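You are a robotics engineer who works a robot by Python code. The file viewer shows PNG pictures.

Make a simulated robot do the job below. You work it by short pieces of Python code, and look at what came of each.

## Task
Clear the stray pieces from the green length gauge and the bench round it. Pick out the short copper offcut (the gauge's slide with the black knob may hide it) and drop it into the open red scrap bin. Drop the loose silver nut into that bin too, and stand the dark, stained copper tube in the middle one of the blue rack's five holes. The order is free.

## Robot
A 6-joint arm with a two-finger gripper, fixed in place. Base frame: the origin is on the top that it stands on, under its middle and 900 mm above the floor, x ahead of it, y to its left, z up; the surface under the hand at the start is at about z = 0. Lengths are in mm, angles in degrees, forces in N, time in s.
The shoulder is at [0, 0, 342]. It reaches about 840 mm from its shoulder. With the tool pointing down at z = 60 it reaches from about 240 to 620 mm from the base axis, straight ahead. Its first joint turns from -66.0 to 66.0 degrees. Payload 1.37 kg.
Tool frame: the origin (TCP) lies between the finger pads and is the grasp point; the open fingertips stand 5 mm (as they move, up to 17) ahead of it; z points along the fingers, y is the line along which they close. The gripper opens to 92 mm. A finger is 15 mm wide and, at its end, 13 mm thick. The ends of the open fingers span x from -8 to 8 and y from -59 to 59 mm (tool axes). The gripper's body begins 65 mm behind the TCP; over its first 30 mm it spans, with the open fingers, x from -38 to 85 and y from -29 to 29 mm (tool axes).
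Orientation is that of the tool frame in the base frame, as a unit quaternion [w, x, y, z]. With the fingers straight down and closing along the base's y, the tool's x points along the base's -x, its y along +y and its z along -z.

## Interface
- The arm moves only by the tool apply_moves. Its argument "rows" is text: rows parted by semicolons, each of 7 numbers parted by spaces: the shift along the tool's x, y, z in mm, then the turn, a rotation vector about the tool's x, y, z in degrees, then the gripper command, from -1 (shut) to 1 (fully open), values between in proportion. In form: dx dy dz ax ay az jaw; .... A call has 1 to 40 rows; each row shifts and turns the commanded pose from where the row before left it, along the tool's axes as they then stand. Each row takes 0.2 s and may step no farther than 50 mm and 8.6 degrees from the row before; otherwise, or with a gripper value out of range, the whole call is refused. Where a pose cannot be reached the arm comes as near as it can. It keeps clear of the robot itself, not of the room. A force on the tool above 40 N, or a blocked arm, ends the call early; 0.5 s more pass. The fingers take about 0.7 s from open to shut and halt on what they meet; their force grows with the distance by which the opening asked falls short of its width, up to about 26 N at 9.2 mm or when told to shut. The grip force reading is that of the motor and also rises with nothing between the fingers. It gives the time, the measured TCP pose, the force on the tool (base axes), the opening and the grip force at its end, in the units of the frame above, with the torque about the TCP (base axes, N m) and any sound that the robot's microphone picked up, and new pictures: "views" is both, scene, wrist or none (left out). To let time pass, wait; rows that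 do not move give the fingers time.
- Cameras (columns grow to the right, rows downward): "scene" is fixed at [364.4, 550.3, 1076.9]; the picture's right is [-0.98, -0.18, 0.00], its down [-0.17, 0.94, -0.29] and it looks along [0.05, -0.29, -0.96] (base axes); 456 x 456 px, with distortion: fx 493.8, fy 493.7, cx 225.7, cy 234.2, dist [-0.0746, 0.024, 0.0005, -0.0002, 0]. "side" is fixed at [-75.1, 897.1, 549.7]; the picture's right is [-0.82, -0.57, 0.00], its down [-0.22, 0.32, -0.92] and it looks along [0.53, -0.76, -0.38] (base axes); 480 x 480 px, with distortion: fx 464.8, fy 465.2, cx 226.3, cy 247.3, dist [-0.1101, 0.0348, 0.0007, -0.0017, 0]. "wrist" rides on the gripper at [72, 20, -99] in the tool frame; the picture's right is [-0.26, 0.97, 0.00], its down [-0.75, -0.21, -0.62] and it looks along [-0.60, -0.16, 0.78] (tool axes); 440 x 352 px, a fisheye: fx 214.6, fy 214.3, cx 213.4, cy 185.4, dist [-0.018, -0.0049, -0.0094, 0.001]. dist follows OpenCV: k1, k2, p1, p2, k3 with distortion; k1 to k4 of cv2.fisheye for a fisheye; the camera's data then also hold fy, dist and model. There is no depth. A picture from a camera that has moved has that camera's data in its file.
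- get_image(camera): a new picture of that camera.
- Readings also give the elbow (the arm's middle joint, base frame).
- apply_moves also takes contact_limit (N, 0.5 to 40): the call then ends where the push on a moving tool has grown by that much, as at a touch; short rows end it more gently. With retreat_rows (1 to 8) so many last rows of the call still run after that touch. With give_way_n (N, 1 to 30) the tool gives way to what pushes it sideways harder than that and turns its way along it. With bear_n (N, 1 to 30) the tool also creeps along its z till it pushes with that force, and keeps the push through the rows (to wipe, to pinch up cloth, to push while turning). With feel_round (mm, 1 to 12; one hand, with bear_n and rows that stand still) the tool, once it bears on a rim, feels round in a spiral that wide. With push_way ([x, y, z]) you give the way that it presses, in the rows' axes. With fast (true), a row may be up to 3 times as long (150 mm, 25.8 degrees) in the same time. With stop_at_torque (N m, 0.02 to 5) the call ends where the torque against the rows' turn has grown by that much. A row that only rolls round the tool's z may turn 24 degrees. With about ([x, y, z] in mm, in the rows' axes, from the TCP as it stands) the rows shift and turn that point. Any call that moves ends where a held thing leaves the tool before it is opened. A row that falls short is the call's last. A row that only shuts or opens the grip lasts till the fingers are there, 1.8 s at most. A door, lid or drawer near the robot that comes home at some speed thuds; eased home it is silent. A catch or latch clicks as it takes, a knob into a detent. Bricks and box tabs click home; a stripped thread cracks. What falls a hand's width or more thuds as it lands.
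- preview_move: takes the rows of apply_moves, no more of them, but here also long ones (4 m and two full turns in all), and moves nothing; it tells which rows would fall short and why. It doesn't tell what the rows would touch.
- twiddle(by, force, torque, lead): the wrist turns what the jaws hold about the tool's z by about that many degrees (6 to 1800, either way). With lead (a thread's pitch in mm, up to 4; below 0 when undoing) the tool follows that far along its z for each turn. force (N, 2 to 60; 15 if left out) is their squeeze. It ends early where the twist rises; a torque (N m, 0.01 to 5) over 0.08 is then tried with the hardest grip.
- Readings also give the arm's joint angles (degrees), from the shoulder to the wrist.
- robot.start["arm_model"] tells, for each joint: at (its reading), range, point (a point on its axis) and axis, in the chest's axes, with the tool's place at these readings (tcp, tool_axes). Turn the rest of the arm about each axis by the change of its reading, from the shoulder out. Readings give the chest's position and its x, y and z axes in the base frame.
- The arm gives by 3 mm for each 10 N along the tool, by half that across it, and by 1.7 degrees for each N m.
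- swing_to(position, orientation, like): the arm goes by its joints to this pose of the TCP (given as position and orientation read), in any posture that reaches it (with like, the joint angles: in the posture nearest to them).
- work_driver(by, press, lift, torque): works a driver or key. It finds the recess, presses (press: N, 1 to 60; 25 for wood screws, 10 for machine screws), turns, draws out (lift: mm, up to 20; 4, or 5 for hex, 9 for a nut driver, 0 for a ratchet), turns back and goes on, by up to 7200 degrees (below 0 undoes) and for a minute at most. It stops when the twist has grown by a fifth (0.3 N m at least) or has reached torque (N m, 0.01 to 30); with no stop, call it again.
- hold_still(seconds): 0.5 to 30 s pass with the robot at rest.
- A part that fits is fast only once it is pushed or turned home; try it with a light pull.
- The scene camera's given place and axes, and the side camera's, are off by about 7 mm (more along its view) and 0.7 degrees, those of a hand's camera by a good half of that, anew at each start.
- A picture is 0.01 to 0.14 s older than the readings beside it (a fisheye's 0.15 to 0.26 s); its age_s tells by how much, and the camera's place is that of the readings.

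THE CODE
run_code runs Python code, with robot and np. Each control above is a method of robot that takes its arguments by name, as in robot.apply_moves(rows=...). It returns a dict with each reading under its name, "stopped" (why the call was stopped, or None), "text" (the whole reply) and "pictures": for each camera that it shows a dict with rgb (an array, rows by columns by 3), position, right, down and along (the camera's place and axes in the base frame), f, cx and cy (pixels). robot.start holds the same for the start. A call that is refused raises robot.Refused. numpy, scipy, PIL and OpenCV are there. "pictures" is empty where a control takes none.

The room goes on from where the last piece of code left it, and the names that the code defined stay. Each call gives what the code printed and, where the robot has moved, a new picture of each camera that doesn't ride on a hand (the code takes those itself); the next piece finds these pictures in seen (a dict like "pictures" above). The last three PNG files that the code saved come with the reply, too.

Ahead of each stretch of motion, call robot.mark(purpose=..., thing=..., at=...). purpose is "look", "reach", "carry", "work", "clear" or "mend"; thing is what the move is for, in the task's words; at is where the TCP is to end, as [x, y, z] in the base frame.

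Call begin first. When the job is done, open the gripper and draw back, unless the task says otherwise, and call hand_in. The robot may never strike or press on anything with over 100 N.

Request:
begin()

```text
The code runs in /workdir/runs/start0.
time_s: 0.0
position: [296.4, -53.3, 526.2]
orientation: [0.001, -0.001, 1.0, -0.001]
force: [0.4, 0.5, 0.3]
wrist_torque: [0.04, -0.02, 0.0]
grip_width: 92.2
grasp_force: 0.0
joint angles: [10.3, -2.0, 0.0, 94.3, 0.1, 87.5, -10.5]
elbow: [18.3, -4.8, 700.7]
chest position: [-0.2, -1.0, 342.2]
chest axes: [[1.0, -0.0002, 0.0], [0.0002, 1.0, 0.0], [0.0, 0.0, 1.0]]
at 0 s; pictures: scene, side
```

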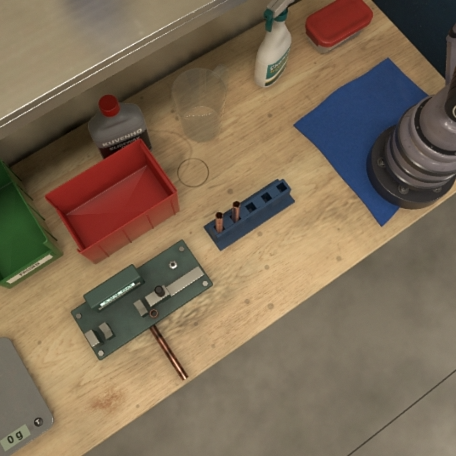

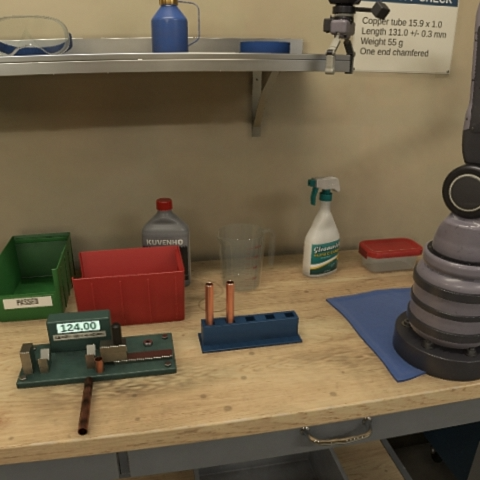

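```python
import cv2, json
from PIL import Image
print(robot.start.keys())
print(robot.start['arm_model'])
print(robot.start['text'])
P={}
for c in ['scene','side','wrist']:
    r=robot.get_image(camera=c)
    P[c]=r['pictures'][c]
    print({k:v for k,v in P[c].items() if k!='rgb'})
def crop(p,box,s,name):
    im=Image.fromarray(p['rgb'] if isinstance(p,dict) else p).crop(box)
    im=im.resize((im.width*s,im.height*s),Image.BICUBIC); im.save(name)
crop(P['scene'],(60,220,230,390),6,'a.png')
crop(P['side'],(5,290,195,445),6,'b.png')
crop(P['wrist'],(0,0,440,352),2,'c.png')
```

```text
dict_keys(['stopped', 'text', 'time_s', 'position', 'orientation', 'force', 'wrist_torque', 'grip_width', 'grasp_force', 'joint angles', 'elbow', 'chest position', 'chest axes', 'pictures', 'arm_model'])
{'at': [10.35, -1.98, 0.0, 94.31, 0.08, 87.52, -10.45], 'range': [[-64.0, 64.0], [-84.0, 118.0], [0.0, 0.0], [2.0, 147.0], [-164.0, 164.0], [-115.0, 115.0], [-172.0, 172.0]], 'point': [[0.0, 0.0, -122.0], [0.0, 0.0, 0.0], [-3.6, 0.7, 107.5], [17.8, -3.3, 359.3], [107.6, -19.6, 386.0], [295.8, -54.0, 378.3], [296.0, -53.9, 310.3]], 'axis': [[0.0, 0.0, -1.0], [0.1796, 0.9837, 0.0], [0.0, 0.0, 0.0], [0.1796, 0.9837, 0.0], [0.9829, -0.1795, -0.0406], [0.1797, 0.9837, 0.0013], [0.0028, 0.0008, -1.0]], 'slides': [False, False, False, False, False, False, False], 'tcp': [296.4, -53.8, 184.3], 'tool_axes': [[-1.0, -0.0018, -0.0028], [-0.0018, 1.0, 0.0008], [0.0028, 0.0008, -1.0]]}
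time_s: 0.0
position: [296.4, -53.3, 526.2]
orientation: [0.001, -0.001, 1.0, -0.001]
force: [0.4, 0.5, 0.3]
wrist_torque: [0.04, -0.02, 0.0]
grip_width: 92.2
grasp_force: 0.0
joint angles: [10.3, -2.0, 0.0, 94.3, 0.1, 87.5, -10.5]
elbow: [18.3, -4.8, 700.7]
chest position: [-0.2, -1.0, 342.2]
chest axes: [[1.0, -0.0002, 0.0], [0.0002, 1.0, 0.0], [0.0, 0.0, 1.0]]
{'position': array([ 364.4,  550.3, 1076.9]), 'right': array([-0.9836, -0.1806,  0.    ]), 'down': array([-0.1728,  0.941 , -0.2911]), 'along': array([ 0.0526, -0.2863, -0.9567]), 'f': 493.8, 'cx': 225.7, 'cy': 234.2, 'fy': 493.7, 'dist': array([-0.0746,  0.024 ,  0.0005, -0.0002,  0.    ]), 'model': 'radial', 'age_s': 0.055}
{'position': array([-75.1, 897.1, 549.7]), 'right': array([-0.8219, -0.5696,  0.    ]), 'down': array([-0.2193,  0.3164, -0.9229]), 'along': array([ 0.5257, -0.7586, -0.3849]), 'f': 464.8, 'cx': 226.3, 'cy': 247.3, 'fy': 465.2, 'dist': array([-0.1101,  0.0348,  0.0007, -0.0017,  0.    ]), 'model': 'radial', 'age_s': 0.078}
{'position': array([223.3, -33.8, 624.4]), 'right': array([0.2599, 0.9656, 0.0012]), 'down': array([ 0.7519, -0.2032,  0.6272]), 'along': array([ 0.6059, -0.162 , -0.7789]), 'f': 214.6, 'cx': 213.4, 'cy': 185.4, 'fy': 214.3, 'dist': array([-0.018 , -0.0049, -0.0094,  0.001 ]), 'model': 'fisheye', 'age_s': 0.183}
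at 0 s; pictures: a.png, b.png, c.png
```

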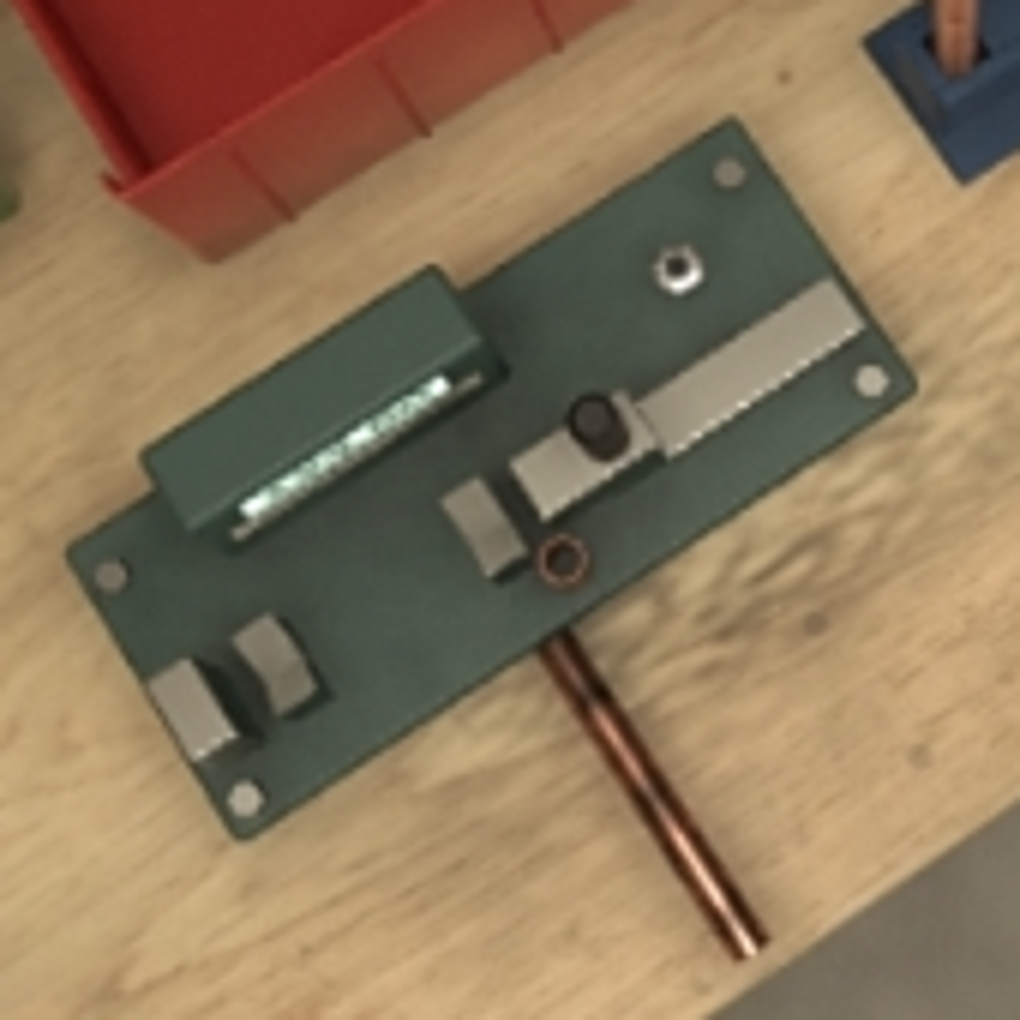

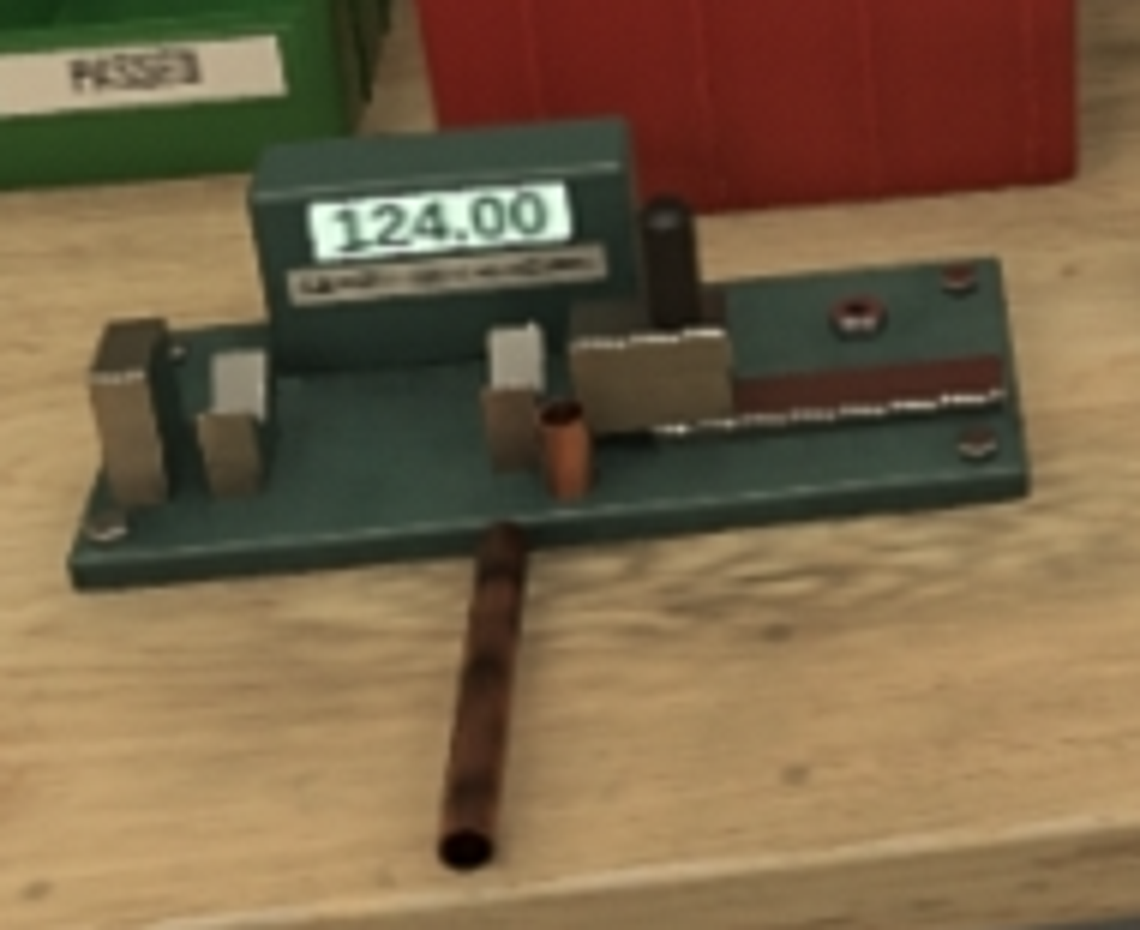

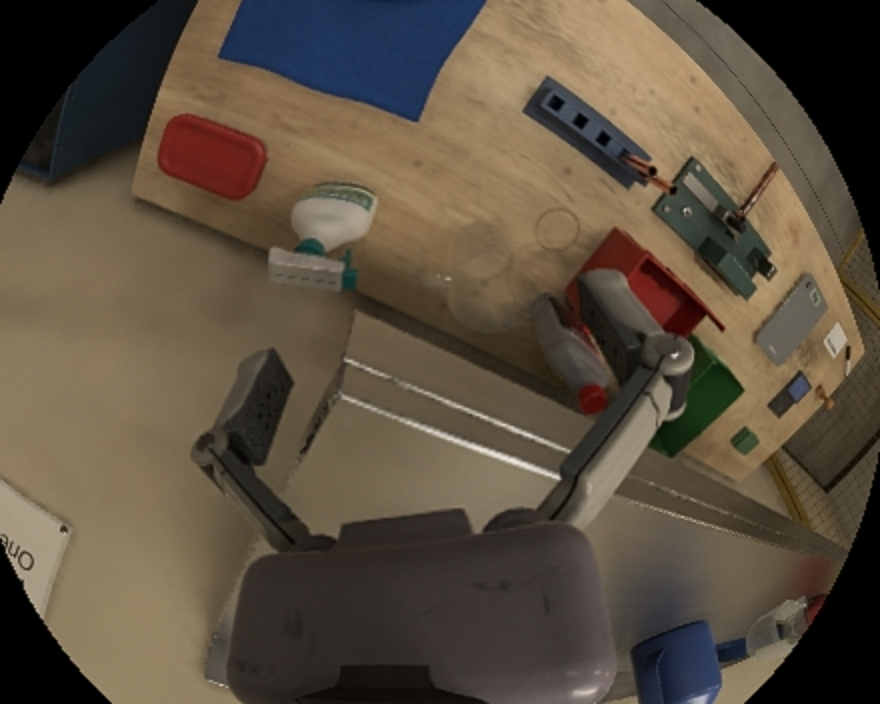

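```python
from scipy.spatial.transform import Rotation as Rot, Slerp
from scipy.optimize import least_squares
np.set_printoptions(precision=2,suppress=True,linewidth=150)
def avg(c,n=8):
    ps=[robot.get_image(camera=c)['pictures'][c] for i in range(n)]
    p=dict(ps[-1]); p['rgb']=np.mean([q['rgb'].astype(float) for q in ps],0).round().astype(np.uint8); return p
for c in P: P[c]=avg(c)
def Kof(p): return np.array([[p['f'],0,p['cx']],[0,p['fy'],p['cy']],[0,0,1.]])
def Rof(p): return np.array([p['right'],p['down'],p['along']]).T
def ray(p,uv):
    a=np.array(uv,float).reshape(1,1,2)
    if p['model']=='fisheye': n=cv2.fisheye.undistortPoints(a,Kof(p),np.array(p['dist'],float))
    else: n=cv2.undistortPoints(a,Kof(p),np.array(p['dist'],float))
    d=Rof(p)@np.r_[n.ravel(),1]; return np.array(p['position'],float),d/np.linalg.norm(d)
def proj(p,X):
    X=np.atleast_2d(np.array(X,float)); c=(X-p['position'])@Rof(p)
    if p['model']=='fisheye':
        r=np.hypot(c[:,0],c[:,1]); th=np.arctan2(r,c[:,2]); k=p['dist']
        td=th*(1+k[0]*th**2+k[1]*th**4+k[2]*th**6+k[3]*th**8)
        return np.c_[p['f']*td*c[:,0]/r+p['cx'],p['fy']*td*c[:,1]/r+p['cy']]
    return cv2.projectPoints(c.reshape(-1,1,3),np.zeros(3),np.zeros(3),Kof(p),np.array(p['dist'],float))[0].reshape(-1,2)
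def onz(p,uv,z):
    o,d=ray(p,uv); return o+d*(z-o[2])/d[2]
def tri(obs):
    A=np.zeros((3,3));b=np.zeros(3);rs=[]
    for p,uv in obs:
        o,d=ray(p,uv);M=np.eye(3)-np.outer(d,d);A+=M;b+=M@o;rs.append((M,o))
    X=np.linalg.solve(A,b); return X,np.array([np.linalg.norm(M@(X-o)) for M,o in rs])
def un(box,s,xy): return (box[0]+(xy[0]+.5)/s-.5, box[1]+(xy[1]+.5)/s-.5)
crop(P['scene'],(195,165,305,260),9,'a.png')
crop(P['side'],(190,270,310,360),9,'b.png')
crop(P['wrist'],(250,25,400,165),7,'c.png')
```

```text
at 0 s; pictures: a.png, b.png, c.png
```

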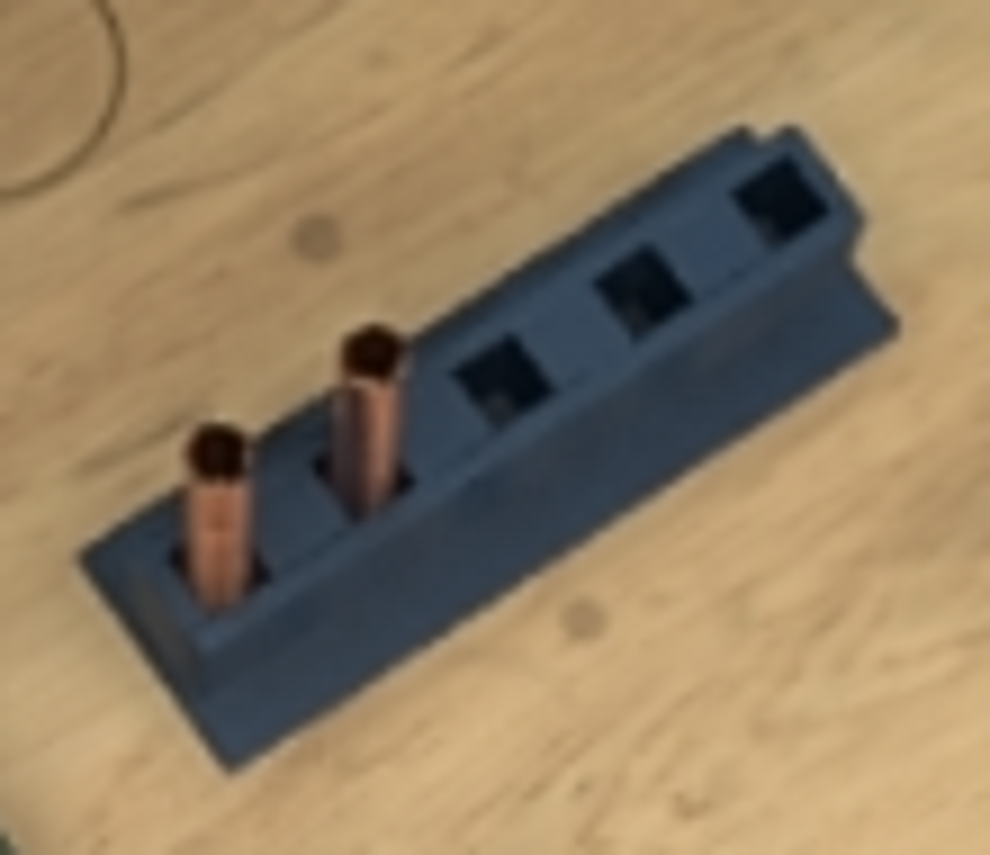

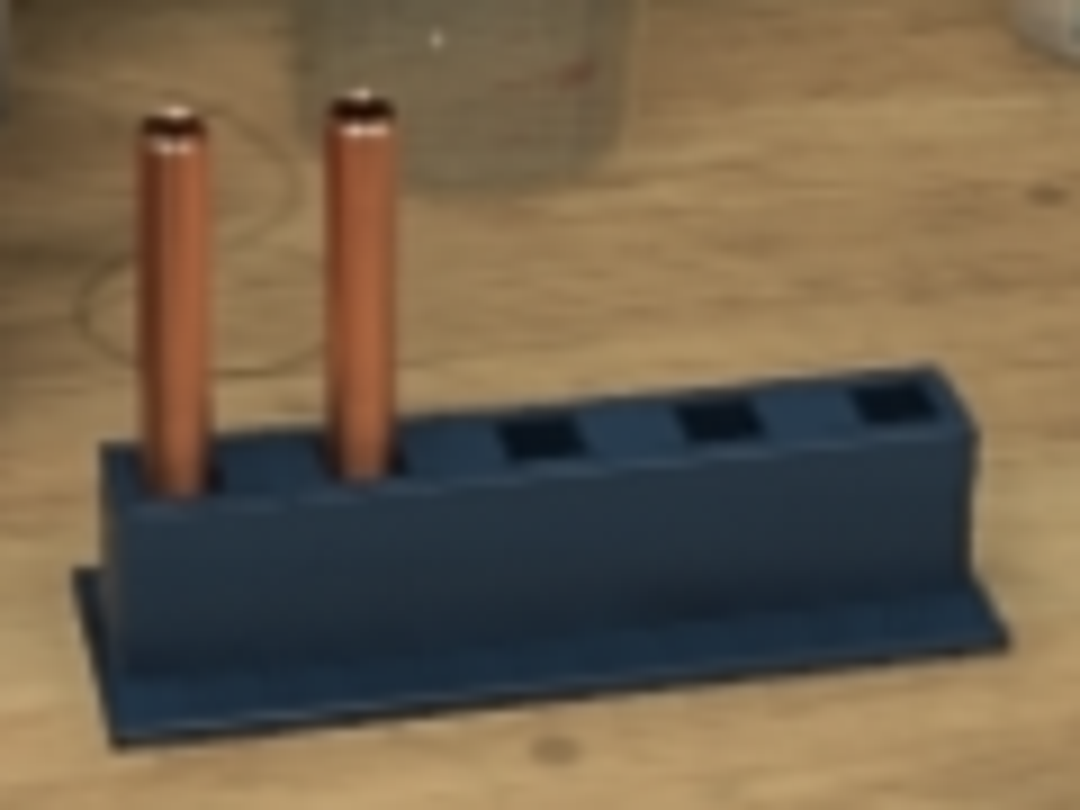

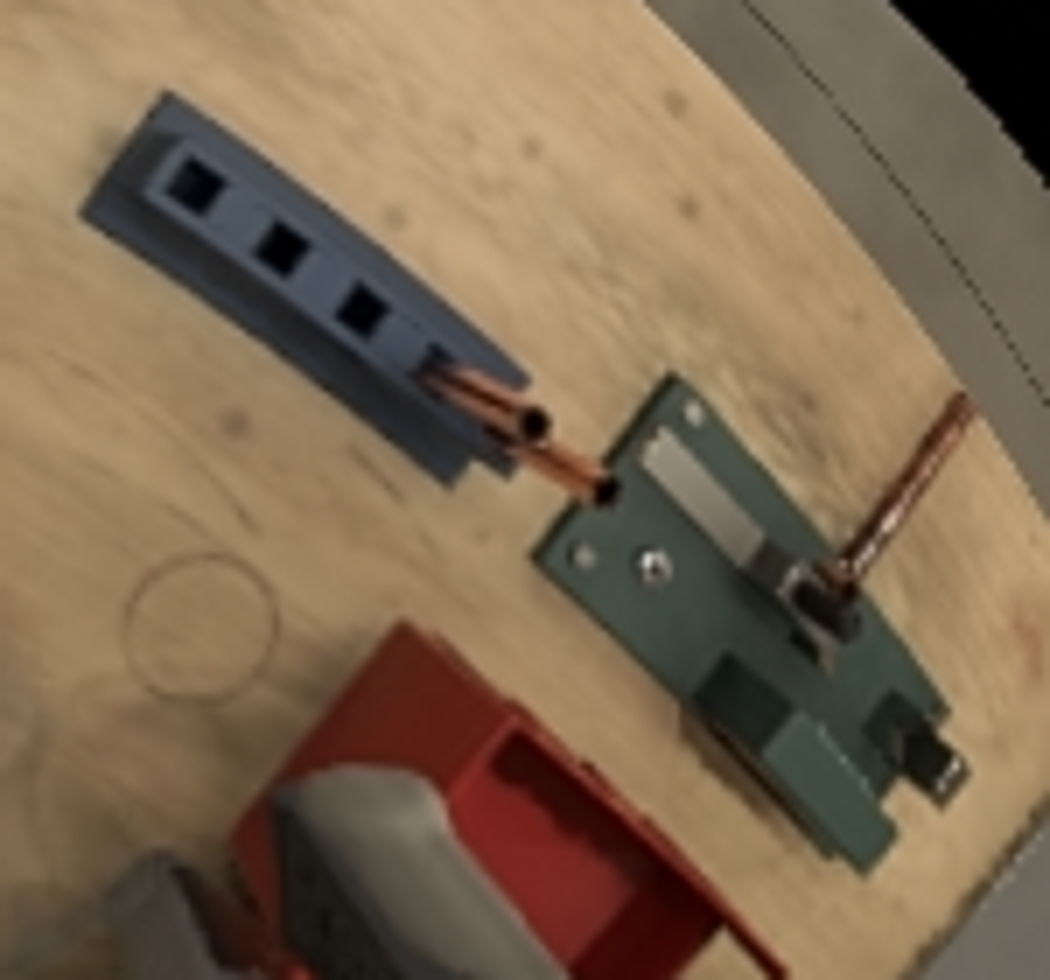

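```python
sg=lambda x,y:un((60,220),6,(x,y)); dg=lambda x,y:un((5,290),6,(x,y))
sr=lambda x,y:un((195,165),9,(x,y)); dr=lambda x,y:un((190,270),9,(x,y)); w0=lambda x,y:un((250,25),7,(x,y))
V={'scene':P['scene'],'side':P['side'],'w0':P['wrist']}
O={
'h1':{'scene':sr(780,201),'side':dr(893,402),'w0':w0(196,186)},
'h2':{'scene':sr(643,291),'side':dr(718,420),'w0':w0(282,249)},
'h3':{'scene':sr(503,382),'side':dr(540,439),'w0':w0(363,310)},
't4':{'scene':sr(373,352),'side':dr(362,110),'w0':w0(534,423)},
't5':{'scene':sr(218,452),'side':dr(173,127),'w0':w0(606,490)},
'rk_fl':{'scene':sr(232,772),'side':dr(114,745),'w0':w0(531,383)},
'rk_fr':{'scene':sr(900,327),'side':dr(1010,640),'w0':w0(168,91)},
'rk_bl':{'scene':sr(78,557),'side':dr(73,570),'w0':w0(450,490)},
'spot1':{'scene':sr(583,620),'side':dr(553,749),'w0':w0(394,216)},
'spot2':{'scene':sr(317,238),'w0':w0(235,423)},
'spot3':{'scene':sg(816,624),'side':dg(775,632),'w0':w0(688,207)},
'spot4':{'scene':sg(919,755),'side':dg(795,773),'w0':w0(677,101)},
'nut':{'scene':sg(678,267),'side':dg(858,311),'w0':w0(653,567)},
'b_br':{'scene':sg(729,172),'side':dg(958,274),'w0':w0(582,556)},
'b_fr':{'scene':sg(871,381),'side':dg(978,440),'w0':w0(694,411)},
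'b_fl':{'scene':sg(245,799),'side':dg(106,522)},
'g_fr':{'scene':sg(918,388),'side':dg(1028,472),'w0':w0(673,372)},
'g_br':{'scene':sg(733,115),'side':dg(998,258),'w0':w0(532,556)},
'g_fl':{'scene':sg(243,841),'side':dg(72,563)},
'off':{'scene':sg(563,560),'side':dg(562,412)},
'knob':{'scene':sg(594,418),'side':dg(667,210)},
'tube_f':{'scene':sg(750,950),'side':dg(466,848),'w0':w0(968,398)},
'tube_b':{'scene':sg(556,638),'side':dg(503,541)},
'disp_br':{'scene':sg(433,264),'side':dg(626,118)},
'disp_bl':{'scene':sg(141,456),'side':dg(264,147),'w0':w0(866,874)},
'sl_fl':{'scene':sg(545,517),'side':dg(573,345)},
'sl_fr':{'scene':sg(657,444),'side':dg(727,333)},
'v_fr':{'scene':sg(526,553),'side':dg(535,388)},
'v_fl':{'scene':sg(493,578),'side':dg(485,391)},
}
for k,o in O.items():
    X,e=tri([(V[c],uv) for c,uv in o.items()]); print(k,X,e)
ZK={'spot1':0,'spot2':0,'spot3':0,'spot4':0}
def adj(p,x):
    q=dict(p);R=Rof(p);R2=R@Rot.from_rotvec(np.radians(x[3:6])).as_matrix()
    q['position']=np.array(p['position'])+R@x[:3];q['right'],q['down'],q['along']=R2.T;return q
def camx(c,x): return x[0:6] if c.startswith('scene') else x[6:12] if c.startswith('side') else x[12:18]
FIX={}
def BA(verbose=True):
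    global CX,L,VA
    ks=list(O); X0=[FIX[k][0] if k in FIX else tri([(V[c],uv) for c,uv in O[k].items()])[0] for k in ks]
    ws=[c for c in V if c.startswith('w')]
    n0=18+6*len(ws)
    def cams(x):
        C={c:adj(V[c],camx(c,x)) for c in V}
        for i,c in enumerate(ws): C[c]=adj(C[c],x[18+6*i:24+6*i])
        return C
    def res(x):
        C=cams(x);r=[x[0:6]/[4,4,7,.4,.4,.4],x[6:12]/[4,4,7,.4,.4,.4],x[12:18]/[2.3,2.3,3.5,.25,.25,.25]]
        for i,c in enumerate(ws): r.append(x[18+6*i:24+6*i]/[.4,.4,.4,.1,.1,.1])
        for i,k in enumerate(ks):
            X=x[n0+3*i:n0+3+3*i]
            for c,uv in O[k].items(): r.append((proj(C[c],X)[0]-uv)/.35)
            if k in ZK: r.append([(X[2]-ZK[k])/1.])
            if k in FIX: r.append((X-FIX[k][0])/FIX[k][1])
        return np.concatenate(r)
    s=least_squares(res,np.r_[np.zeros(n0),np.ravel(X0)],loss='soft_l1')
    CX=s.x[:18];VA=cams(s.x);L={k:s.x[n0+3*i:n0+3+3*i] for i,k in enumerate(ks)}
    print(CX.reshape(3,6),s.cost)
    if verbose:
        for k in ks: print(k,L[k],{c:round(float(np.linalg.norm(proj(VA[c],L[k])[0]-uv)),1) for c,uv in O[k].items()})
BA()
crop(P['scene'],(0,0,456,456),2,'a.png')
crop(P['side'],(0,0,480,480),2,'b.png')
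crop(P['side'],(300,0,400,90),9,'c.png')
```

```text
h1 [300.41 118.88  43.59] [20.2   3.85 19.72]
h2 [330.48 149.03  43.15] [20.21  3.69 19.82]
h3 [360.33 179.44  42.81] [20.77  3.67 20.43]
t4 [390.16 209.62 131.3 ] [19.63  3.03 19.73]
t5 [419.86 239.8  130.92] [20.14  2.94 20.21]
rk_fl [411.06 277.54  -5.44] [20.82  3.92 19.76]
rk_fr [262.   128.21  -2.67] [20.64  4.33 19.69]
rk_bl [459.58 229.79  -3.6 ] [21.24  3.3  20.83]
spot1 [329.51 220.23  -7.4 ] [21.22  4.04 21.1 ]
spot2 [413.32 130.3    1.33] [20.94 20.94]
spot3 [402.37 434.19 -32.34] [51.3  42.92 90.86]
spot4 [356.19 462.2  -49.82] [ 53.06  53.78 104.  ]
nut [506.53 333.01  12.56] [22.3   3.76 22.5 ]
b_br [496.81 293.31   9.8 ] [21.46  3.77 21.71]
b_fr [428.61 360.73  10.56] [22.    4.12 21.86]
b_fl [643.54 539.39 -10.5 ] [2.42 2.42]
g_fr [411.82 356.62   1.35] [21.23  3.56 22.1 ]
g_br [499.21 269.55   2.16] [23.06  3.79 23.91]
g_fl [642.21 553.95 -16.8 ] [2.44 2.44]
off [544.3  434.78  13.12] [0.45 0.45]
knob [534.69 391.03  70.12] [0.1 0.1]
tube_f [429.86 565.94   0.16] [24.32  5.03 24.24]
tube_b [547.46 460.52 -23.1 ] [1.81 1.81]
disp_br [604.83 346.06  59.19] [0.3 0.3]
disp_bl [663.85 446.32  76.38] [22.54  3.67 22.59]
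sl_fl [550.97 422.45  29.19] [0. 0.]
sl_fr [516.75 388.61  28.45] [1.07 1.07]
v_fr [557.01 434.92  17.11] [0.08 0.08]
v_fl [566.7  446.44  18.64] [0.65 0.65]
[[12.56  1.48  0.64 -1.04  0.74 -0.25]
 [ 0.74  0.28  0.85  0.09  0.38 -0.13]
 [ 0.38  2.15  0.81 -0.13  0.04  0.95]] 305.2183451708847
h1 [289.12 129.27  50.46] {'scene': 0.1, 'side': 0.0, 'w0': 0.1}
h2 [318.94 158.92  50.2 ] {'scene': 0.1, 'side': 0.0, 'w0': 0.0}
h3 [348.67 188.71  49.86] {'scene': 0.1, 'side': 0.1, 'w0': 0.1}
t4 [378.91 217.53 136.86] {'scene': 0.1, 'side': 0.1, 'w0': 0.0}
t5 [408.48 247.08 136.51] {'scene': 0.1, 'side': 0.0, 'w0': 0.1}
rk_fl [397.97 285.98   2.86] {'scene': 0.2, 'side': 0.2, 'w0': 1.1}
rk_fr [250.84 139.28   5.05] {'scene': 0.1, 'side': 0.1, 'w0': 0.2}
rk_bl [446.19 238.22   4.8 ] {'scene': 0.1, 'side': 0.1, 'w0': 0.3}
spot1 [318.18 229.86   0.52] {'scene': 0.0, 'side': 0.1, 'w0': 0.1}
spot2 [402.25 140.95  -0.15] {'scene': 0.1, 'w0': 0.1}
spot3 [420.48 454.69  -0.1 ] {'scene': 0.1, 'side': 0.3, 'w0': 31.9}
spot4 [375.2  493.34  -0.3 ] {'scene': 0.1, 'side': 0.2, 'w0': 39.3}
nut [493.72 339.66  20.66] {'scene': 0.0, 'side': 0.0, 'w0': 0.0}
b_br [483.63 300.65  18.11] {'scene': 0.2, 'side': 0.2, 'w0': 0.2}
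b_fr [416.81 367.84  18.59] {'scene': 0.2, 'side': 0.2, 'w0': 0.4}
b_fl [603.47 553.29  17.78] {'scene': 0.1, 'side': 0.1}
g_fr [399.95 364.43  10.87] {'scene': 0.5, 'side': 0.2, 'w0': 0.4}
g_br [486.79 276.86  10.46] {'scene': 0.2, 'side': 0.2, 'w0': 0.9}
g_fl [601.97 567.35  12.07] {'scene': 0.0, 'side': 0.0}
off [508.68 452.91  40.15] {'scene': 0.0, 'side': 0.0}
knob [500.93 409.81  93.03] {'scene': 0.1, 'side': 0.1}
tube_f [419.95 570.38   7.59] {'scene': 0.2, 'side': 0.2, 'w0': 1.0}
tube_b [510.9  478.2    6.53] {'scene': 0.5, 'side': 0.5}
disp_br [568.32 366.33  82.1 ] {'scene': 0.0, 'side': 0.0}
disp_bl [650.34 449.67  82.81] {'scene': 0.2, 'side': 0.1, 'w0': 0.3}
sl_fl [515.5  440.71  54.95] {'scene': 0.2, 'side': 0.2}
sl_fr [482.55 408.4   54.56] {'scene': 0.5, 'side': 0.5}
v_fr [520.98 452.89  43.76] {'scene': 0.3, 'side': 0.2}
v_fl [530.36 463.91  45.11] {'scene': 0.0, 'side': 0.0}
at 0 s; pictures: a.png, b.png, c.png
```

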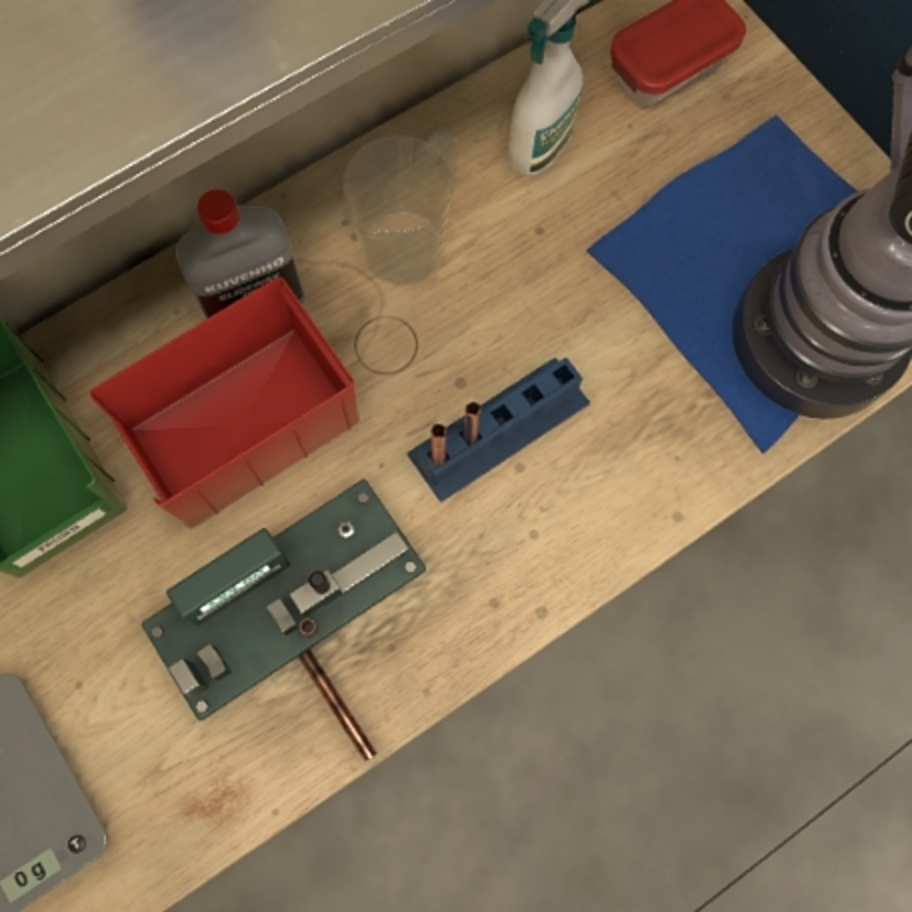

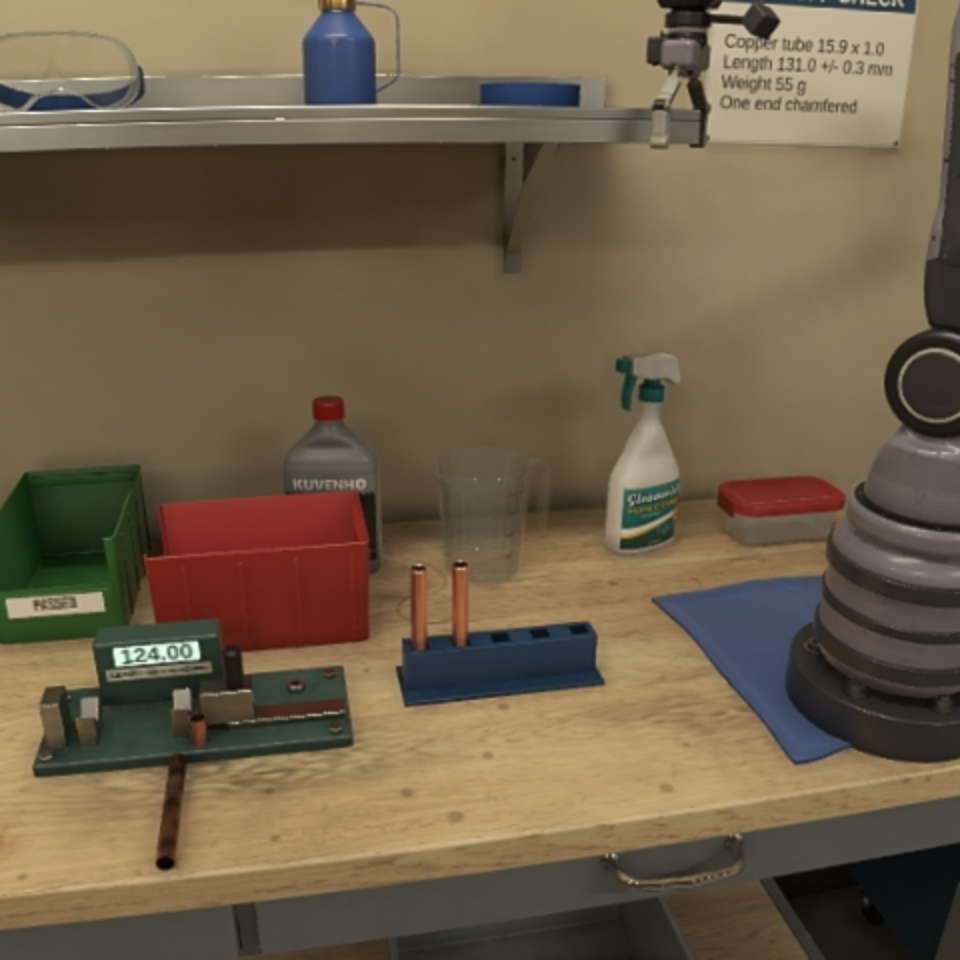

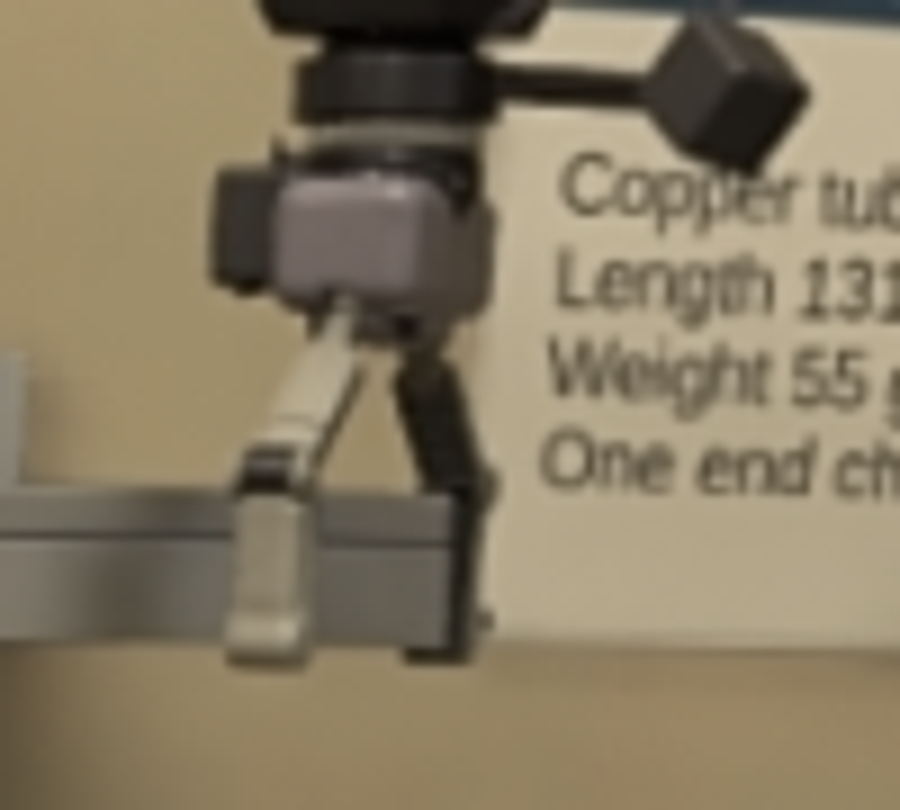

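```python
del O['spot3']['w0'],O['spot4']['w0']
f2=lambda x,y:un((0,0),2,(x,y))
O['spot5']={'scene':f2(494,603),'w0':w0(688,207)};O['spot6']={'scene':f2(541,612),'side':f2(456,818),'w0':w0(677,101)}
O['spot7']={'scene':f2(677.5,517),'side':f2(666,788)}
ZK.update(spot5=0,spot6=0,spot7=0)
O['bin_fr']={'scene':f2(353,382),'side':f2(368,542),'w0':w0(518,707)}
O['bin_br']={'scene':f2(281,277),'side':f2(357,491)}
O['bin_bl']={'scene':f2(92,393),'side':f2(159,503)}
O['bin_fl']={'scene':f2(162,506),'side':f2(146,560)}
O['cap']={'scene':f2(216,206),'side':f2(328,400),'w0':f2(593,399)}
O['cloth']={'scene':f2(588,249),'side':f2(652,599),'w0':f2(418,121)}
BA(False)
s2=np.sqrt(.5); B=np.array([[s2,-s2,0],[s2,s2,0],[0,0,1]])  # columns u,v,z
toB=lambda X:np.array(X)@B; frB=lambda U:np.array(U,float)@B.T
for k in L: print(k,toB(L[k]).round(1),{c:round(float(np.linalg.norm(proj(VA[c],L[k])[0]-uv)),1) for c,uv in O[k].items()})
for z in (480,500,520,540,560): print(z,toB(onz(VA['scene'],f2(0,275),z)),toB(onz(VA['scene'],f2(480,0),z)),toB(onz(VA['w0'],f2(357,310),z)))
crop(P['scene'],(130,245,200,330),12,'a.png')
crop(P['wrist'],(85,165,175,285),8,'b.png')
crop(P['wrist'],(260,125,360,270),7,'c.png')
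```

```text
[[17.38  2.84  3.89 -0.83  0.51 -0.4 ]
 [ 1.41 -2.06  6.17 -0.05  0.42 -0.21]
 [ 0.82  4.49 -1.66 -0.4  -0.1   0.33]] 35.55087045694513
h1 [ 293.8 -116.3   49.2] {'scene': 0.1, 'side': 0.1, 'w0': 0.1}
h2 [ 335.8 -116.2   49.1] {'scene': 0.1, 'side': 0.0, 'w0': 0.1}
h3 [ 377.9 -115.9   48.9] {'scene': 0.1, 'side': 0.0, 'w0': 0.0}
t4 [ 419.9 -116.   136.4] {'scene': 0.2, 'side': 0.1, 'w0': 0.1}
t5 [ 461.6 -115.9  136.1] {'scene': 0.1, 'side': 0.1, 'w0': 0.1}
rk_fl [481.3 -81.8   2. ] {'scene': 0.2, 'side': 0.2, 'w0': 1.0}
rk_fr [273.5 -82.6   3.5] {'scene': 0.0, 'side': 0.1, 'w0': 0.1}
rk_bl [ 481.8 -149.6    3.8] {'scene': 0.2, 'side': 0.1, 'w0': 0.5}
spot1 [385.2 -65.4  -0.1] {'scene': 0.1, 'side': 0.1, 'w0': 0.2}
spot2 [ 382.3 -187.8   -0.4] {'scene': 0.2, 'w0': 0.3}
spot3 [616.4  22.3   0.3] {'scene': 0.2, 'side': 0.2}
spot4 [611.6  81.4   0.2] {'scene': 0.2, 'side': 0.1}
nut [ 586.9 -110.9   20.1] {'scene': 0.0, 'side': 0.0, 'w0': 0.0}
b_br [ 552.3 -131.5   17.4] {'scene': 0.3, 'side': 0.1, 'w0': 0.3}
b_fr [552.3 -36.8  18.1] {'scene': 0.1, 'side': 0.1, 'w0': 0.1}
b_fl [814.6 -36.5  18.1] {'scene': 0.0, 'side': 0.0}
g_fr [538.  -27.2  10.6] {'scene': 0.5, 'side': 0.2, 'w0': 0.7}
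g_br [ 537.7 -150.6    9.7] {'scene': 0.2, 'side': 0.2, 'w0': 0.7}
g_fl [823.4 -25.5  12.5] {'scene': 0.0, 'side': 0.0}
off [677.2 -40.8  40.2] {'scene': 0.0, 'side': 0.0}
knob [641.4 -65.6  93. ] {'scene': 0.1, 'side': 0.1}
tube_f [697.1 104.7   8.2] {'scene': 0.2, 'side': 0.1, 'w0': 0.6}
tube_b [696.5 -24.6   6.7] {'scene': 0.5, 'side': 0.5}
disp_br [ 658.4 -144.1   81.7] {'scene': 0.1, 'side': 0.1}
disp_bl [ 774.9 -142.6   82.6] {'scene': 0.0, 'side': 0.2, 'w0': 0.3}
sl_fl [673.4 -54.2  55. ] {'scene': 0.2, 'side': 0.2}
sl_fr [627.4 -53.9  54.5] {'scene': 0.4, 'side': 0.5}
v_fr [685.8 -49.5  43.8] {'scene': 0.3, 'side': 0.3}
v_fl [700.2 -48.2  45.2] {'scene': 0.1, 'side': 0.1}
spot5 [497.2  44.9  -0.1] {'scene': 0.0, 'w0': 0.1}
spot6 [460.7  82.7  -0.4] {'scene': 0.5, 'side': 0.2, 'w0': 0.4}
spot7 [271.6  82.    0.2] {'scene': 0.1, 'side': 0.1}
bin_fr [ 501.6 -210.1  122.9] {'scene': 0.8, 'side': 0.2, 'w0': 1.2}
bin_br [ 500.4 -356.3  121.4] {'scene': 0.2, 'side': 0.2}
bin_bl [ 731.4 -352.7  124.1] {'scene': 0.2, 'side': 0.2}
bin_fl [ 730.6 -208.7  121. ] {'scene': 0.1, 'side': 0.1}
cap [ 527.1 -405.6  221.7] {'scene': 0.1, 'side': 0.2, 'w0': 0.9}
cloth [ 156.7 -242.1    2.6] {'scene': 0.2, 'side': 0.1, 'w0': 0.1}
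480 [ 706.08 -277.13  480.  ] [ 311.26 -280.8   480.  ] [ 155.66 -274.92  480.  ]
500 [ 703.63 -262.96  500.  ] [ 322.14 -266.51  500.  ] [ 153.01 -262.62  500.  ]
520 [ 701.17 -248.78  520.  ] [ 333.01 -252.21  520.  ] [ 150.36 -250.31  520.  ]
540 [ 698.72 -234.61  540.  ] [ 343.89 -237.91  540.  ] [ 147.71 -238.01  540.  ]
560 [ 696.27 -220.44  560.  ] [ 354.77 -223.62  560.  ] [ 145.06 -225.71  560.  ]
at 0 s; pictures: a.png, b.png, c.png
```

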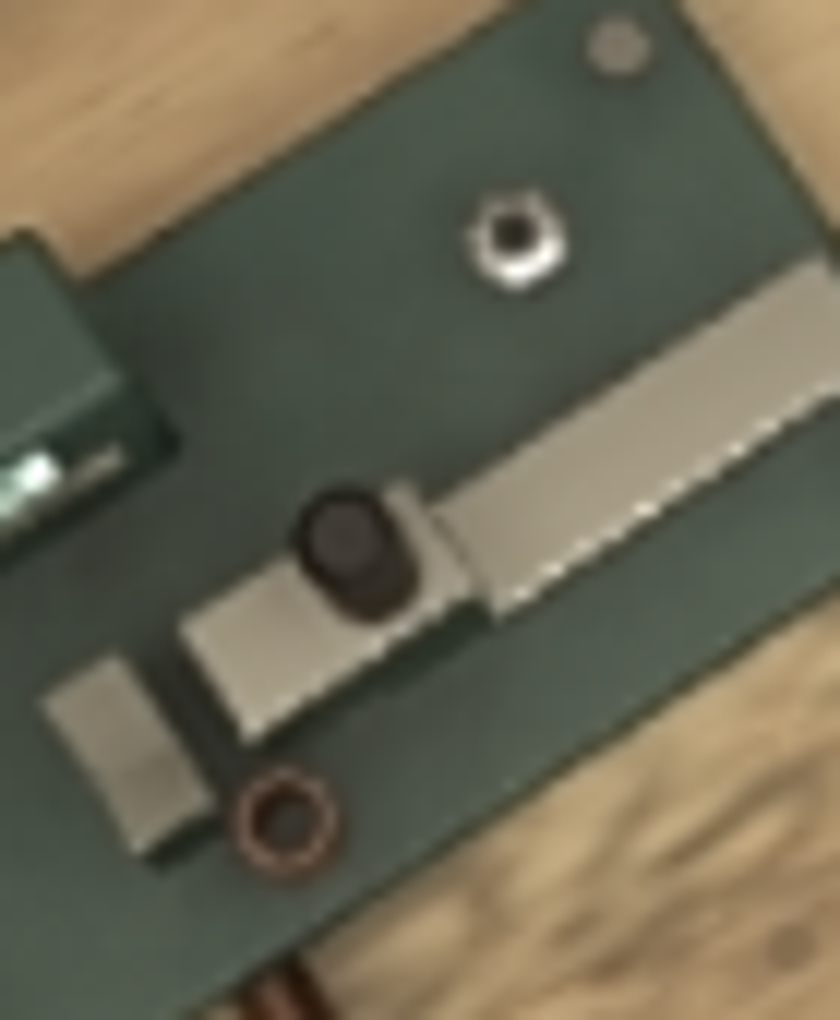

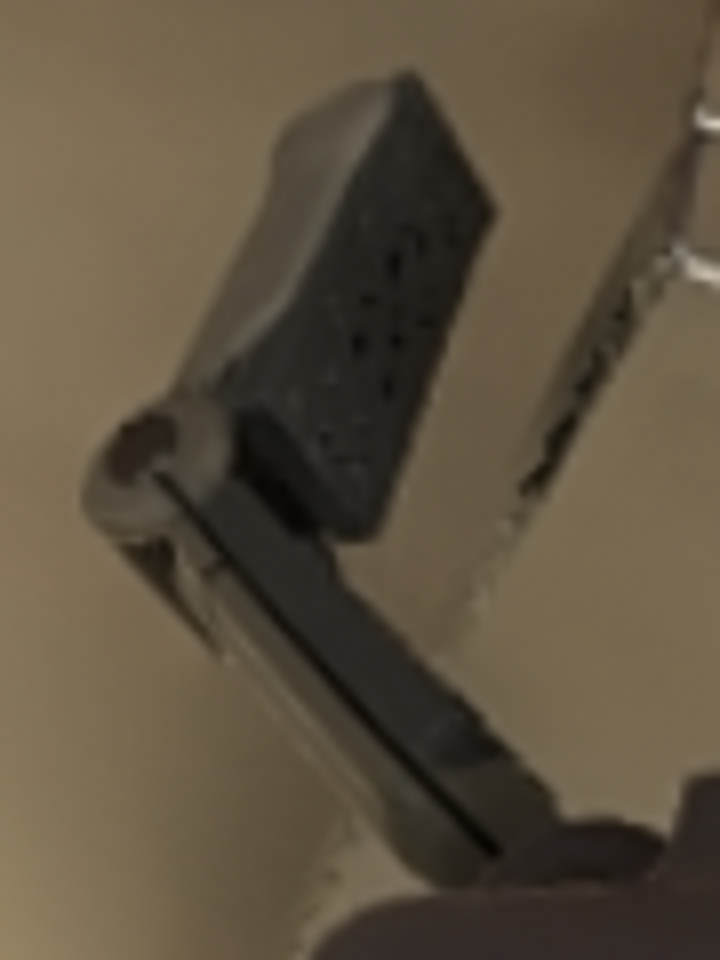

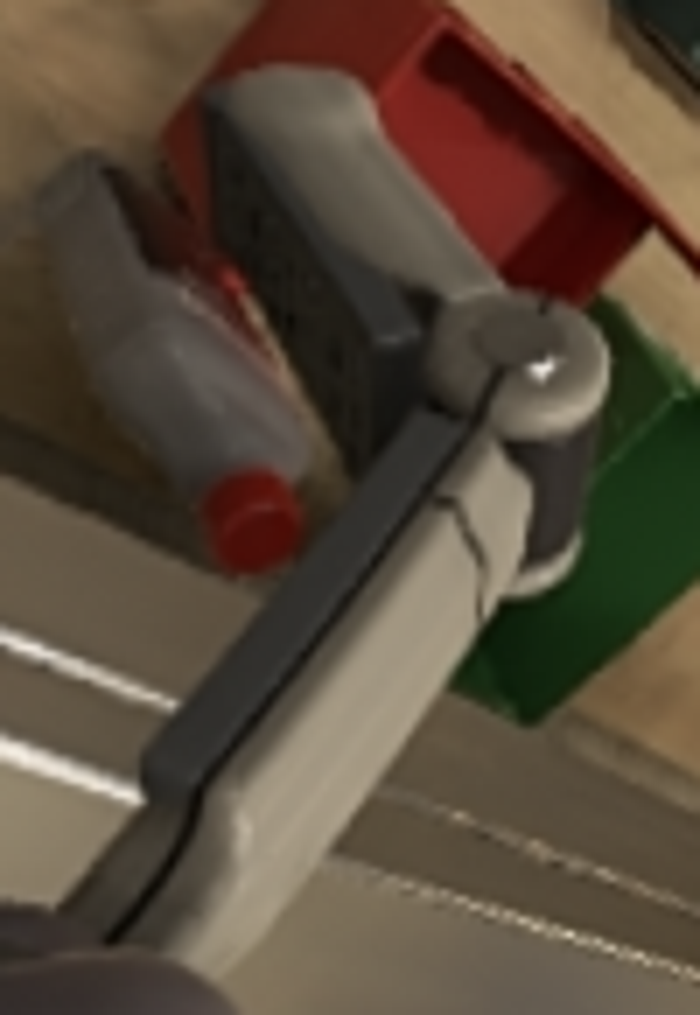

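```python
X,e=tri([(VA['side'],f2(698,143)),(VA['w0'],f2(357,310))]);print('shelf low corner',toB(X),e)
X,e=tri([(VA['side'],f2(698,110)),(VA['w0'],f2(340,394))]);print('shelf top corner',toB(X),e)
def Rq(q): return Rot.from_quat([q[1],q[2],q[3],q[0]]).as_matrix()
def pose(r): return np.array(r['position'],float),Rq(r['orientation'])
p0,R0=pose(robot.start)
WT=dict(P['wrist']);WT['position']=(P['wrist']['position']-p0)@R0
for k in('right','down','along'):WT[k]=P['wrist'][k]@R0
print(WT['position'],Rof(WT).T)
def onx(p,uv,x):
    o,d=ray(p,uv);return o+d*(x-o[0])/d[0]
for xy in [(412,68),(392,76),(345,88),(285,130),(270,175),(175,385),(290,310),(140,445)]: print(onx(WT,un((85,165),8,xy),7.5))
print(onx(WT,un((85,165),8,(498,208)),-7.5))
for xy in [(200,95),(225,85),(270,68),(345,72),(375,110),(495,285),(378,345),(420,335),(515,345)]: print(onx(WT,un((260,125),7,xy),7.5))
def rx(a):return Rot.from_euler('x',a,degrees=True).as_matrix()
def ry(a):return Rot.from_euler('y',a,degrees=True).as_matrix()
def rz(a):return Rot.from_euler('z',a,degrees=True).as_matrix()
T0=np.array([[0,1,0],[1,0,0],[0,0,-1.]]) # tool x=+v,y=+u,z=down in bench axes
def ori(beta=0,alpha=0,yaw=0):
    # beta: fingers lean outward (+u); alpha: wrist leans to +v; yaw about vertical
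    return B@rz(yaw)@ry(-beta)@rx(-alpha)@T0
jaw=lambda w:float(np.clip(w/46.-1,-1,1))
CMD=[p0.copy(),R0.copy(),92.]
def mkrows(ps,start=None):
    p,R,_=start or CMD;out=[]
    for q,S,w in ps:
        d=(q-p)@R;a=np.degrees(Rot.from_matrix(R.T@S).as_rotvec())
        out.append(' '.join('%.3f'%x for x in np.r_[d,a,jaw(w)]));p,R=q,S
    return ';'.join(out)
def pv(*ps): print(robot.preview_move(rows=mkrows([(frB(u),R,40) for u,R in ps]))['text'])
def wd(U,R): return np.linalg.norm(frB(U)-194*R[:,2]-[-.2,-1,342.2])
for n,U,R in [('nut',(587,-111,30),ori()),('bin',(590,-290,90),ori(10)),('off',(673,-38,40),ori(17,12,5)),('tube',(692,50,20),ori(22)),('place',(378,-104,90),ori(0,90,0))]:
    print(n,wd(U,R),toB(R[:,2]));pv(((560,-100,200),ori()),(U,R))
```

```text
shelf low corner [ 150.09 -247.46  525.11] [0.46 0.46]
shelf top corner [ 151.56 -250.41  557.03] [0.61 0.61]
[ 72.86  19.45 -98.38] [[-0.26  0.97 -0.  ]
 [-0.75 -0.21 -0.63]
 [-0.6  -0.16  0.78]]
[  7.5  -53.72  18.16]
[  7.5  -55.69  17.73]
[  7.5  -60.86  17.92]
[  7.5  -65.86  13.57]
[  7.5  -64.8    6.93]
[  7.5  -64.04 -18.21]
[  7.5  -55.09 -12.2 ]
[  7.5  -64.92 -24.19]
[ -7.5  -51.7   15.85]
[ 7.5  49.94 17.08]
[ 7.5  52.63 17.99]
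[ 7.5  57.57 19.52]
[ 7.5  63.81 16.26]
[ 7.5  63.69  8.86]
[  7.5   62.52 -17.76]
[  7.5   51.51 -21.42]
[  7.5   54.8  -21.35]
[  7.5   60.92 -24.56]
nut 609.6989993997013 [ 0.  0. -1.]
every row is in reach
bin 630.824342335085 [ 0.17  0.   -0.98]
every row is in reach
off 626.8042437458938 [ 0.3  -0.18 -0.94]
every row is in reach
tube 638.3028409261931 [ 0.37 -0.   -0.93]
every row is in reach
place 464.04007439916575 [ 0. -1. -0.]
would fall short: row 2 (row 2: joint 6 at its end (1 is at the shoulder); short by 32.0 mm and 13.0 degrees; another posture of the arm reaches the last pose)
at 0 s; pictures: scene, side
```

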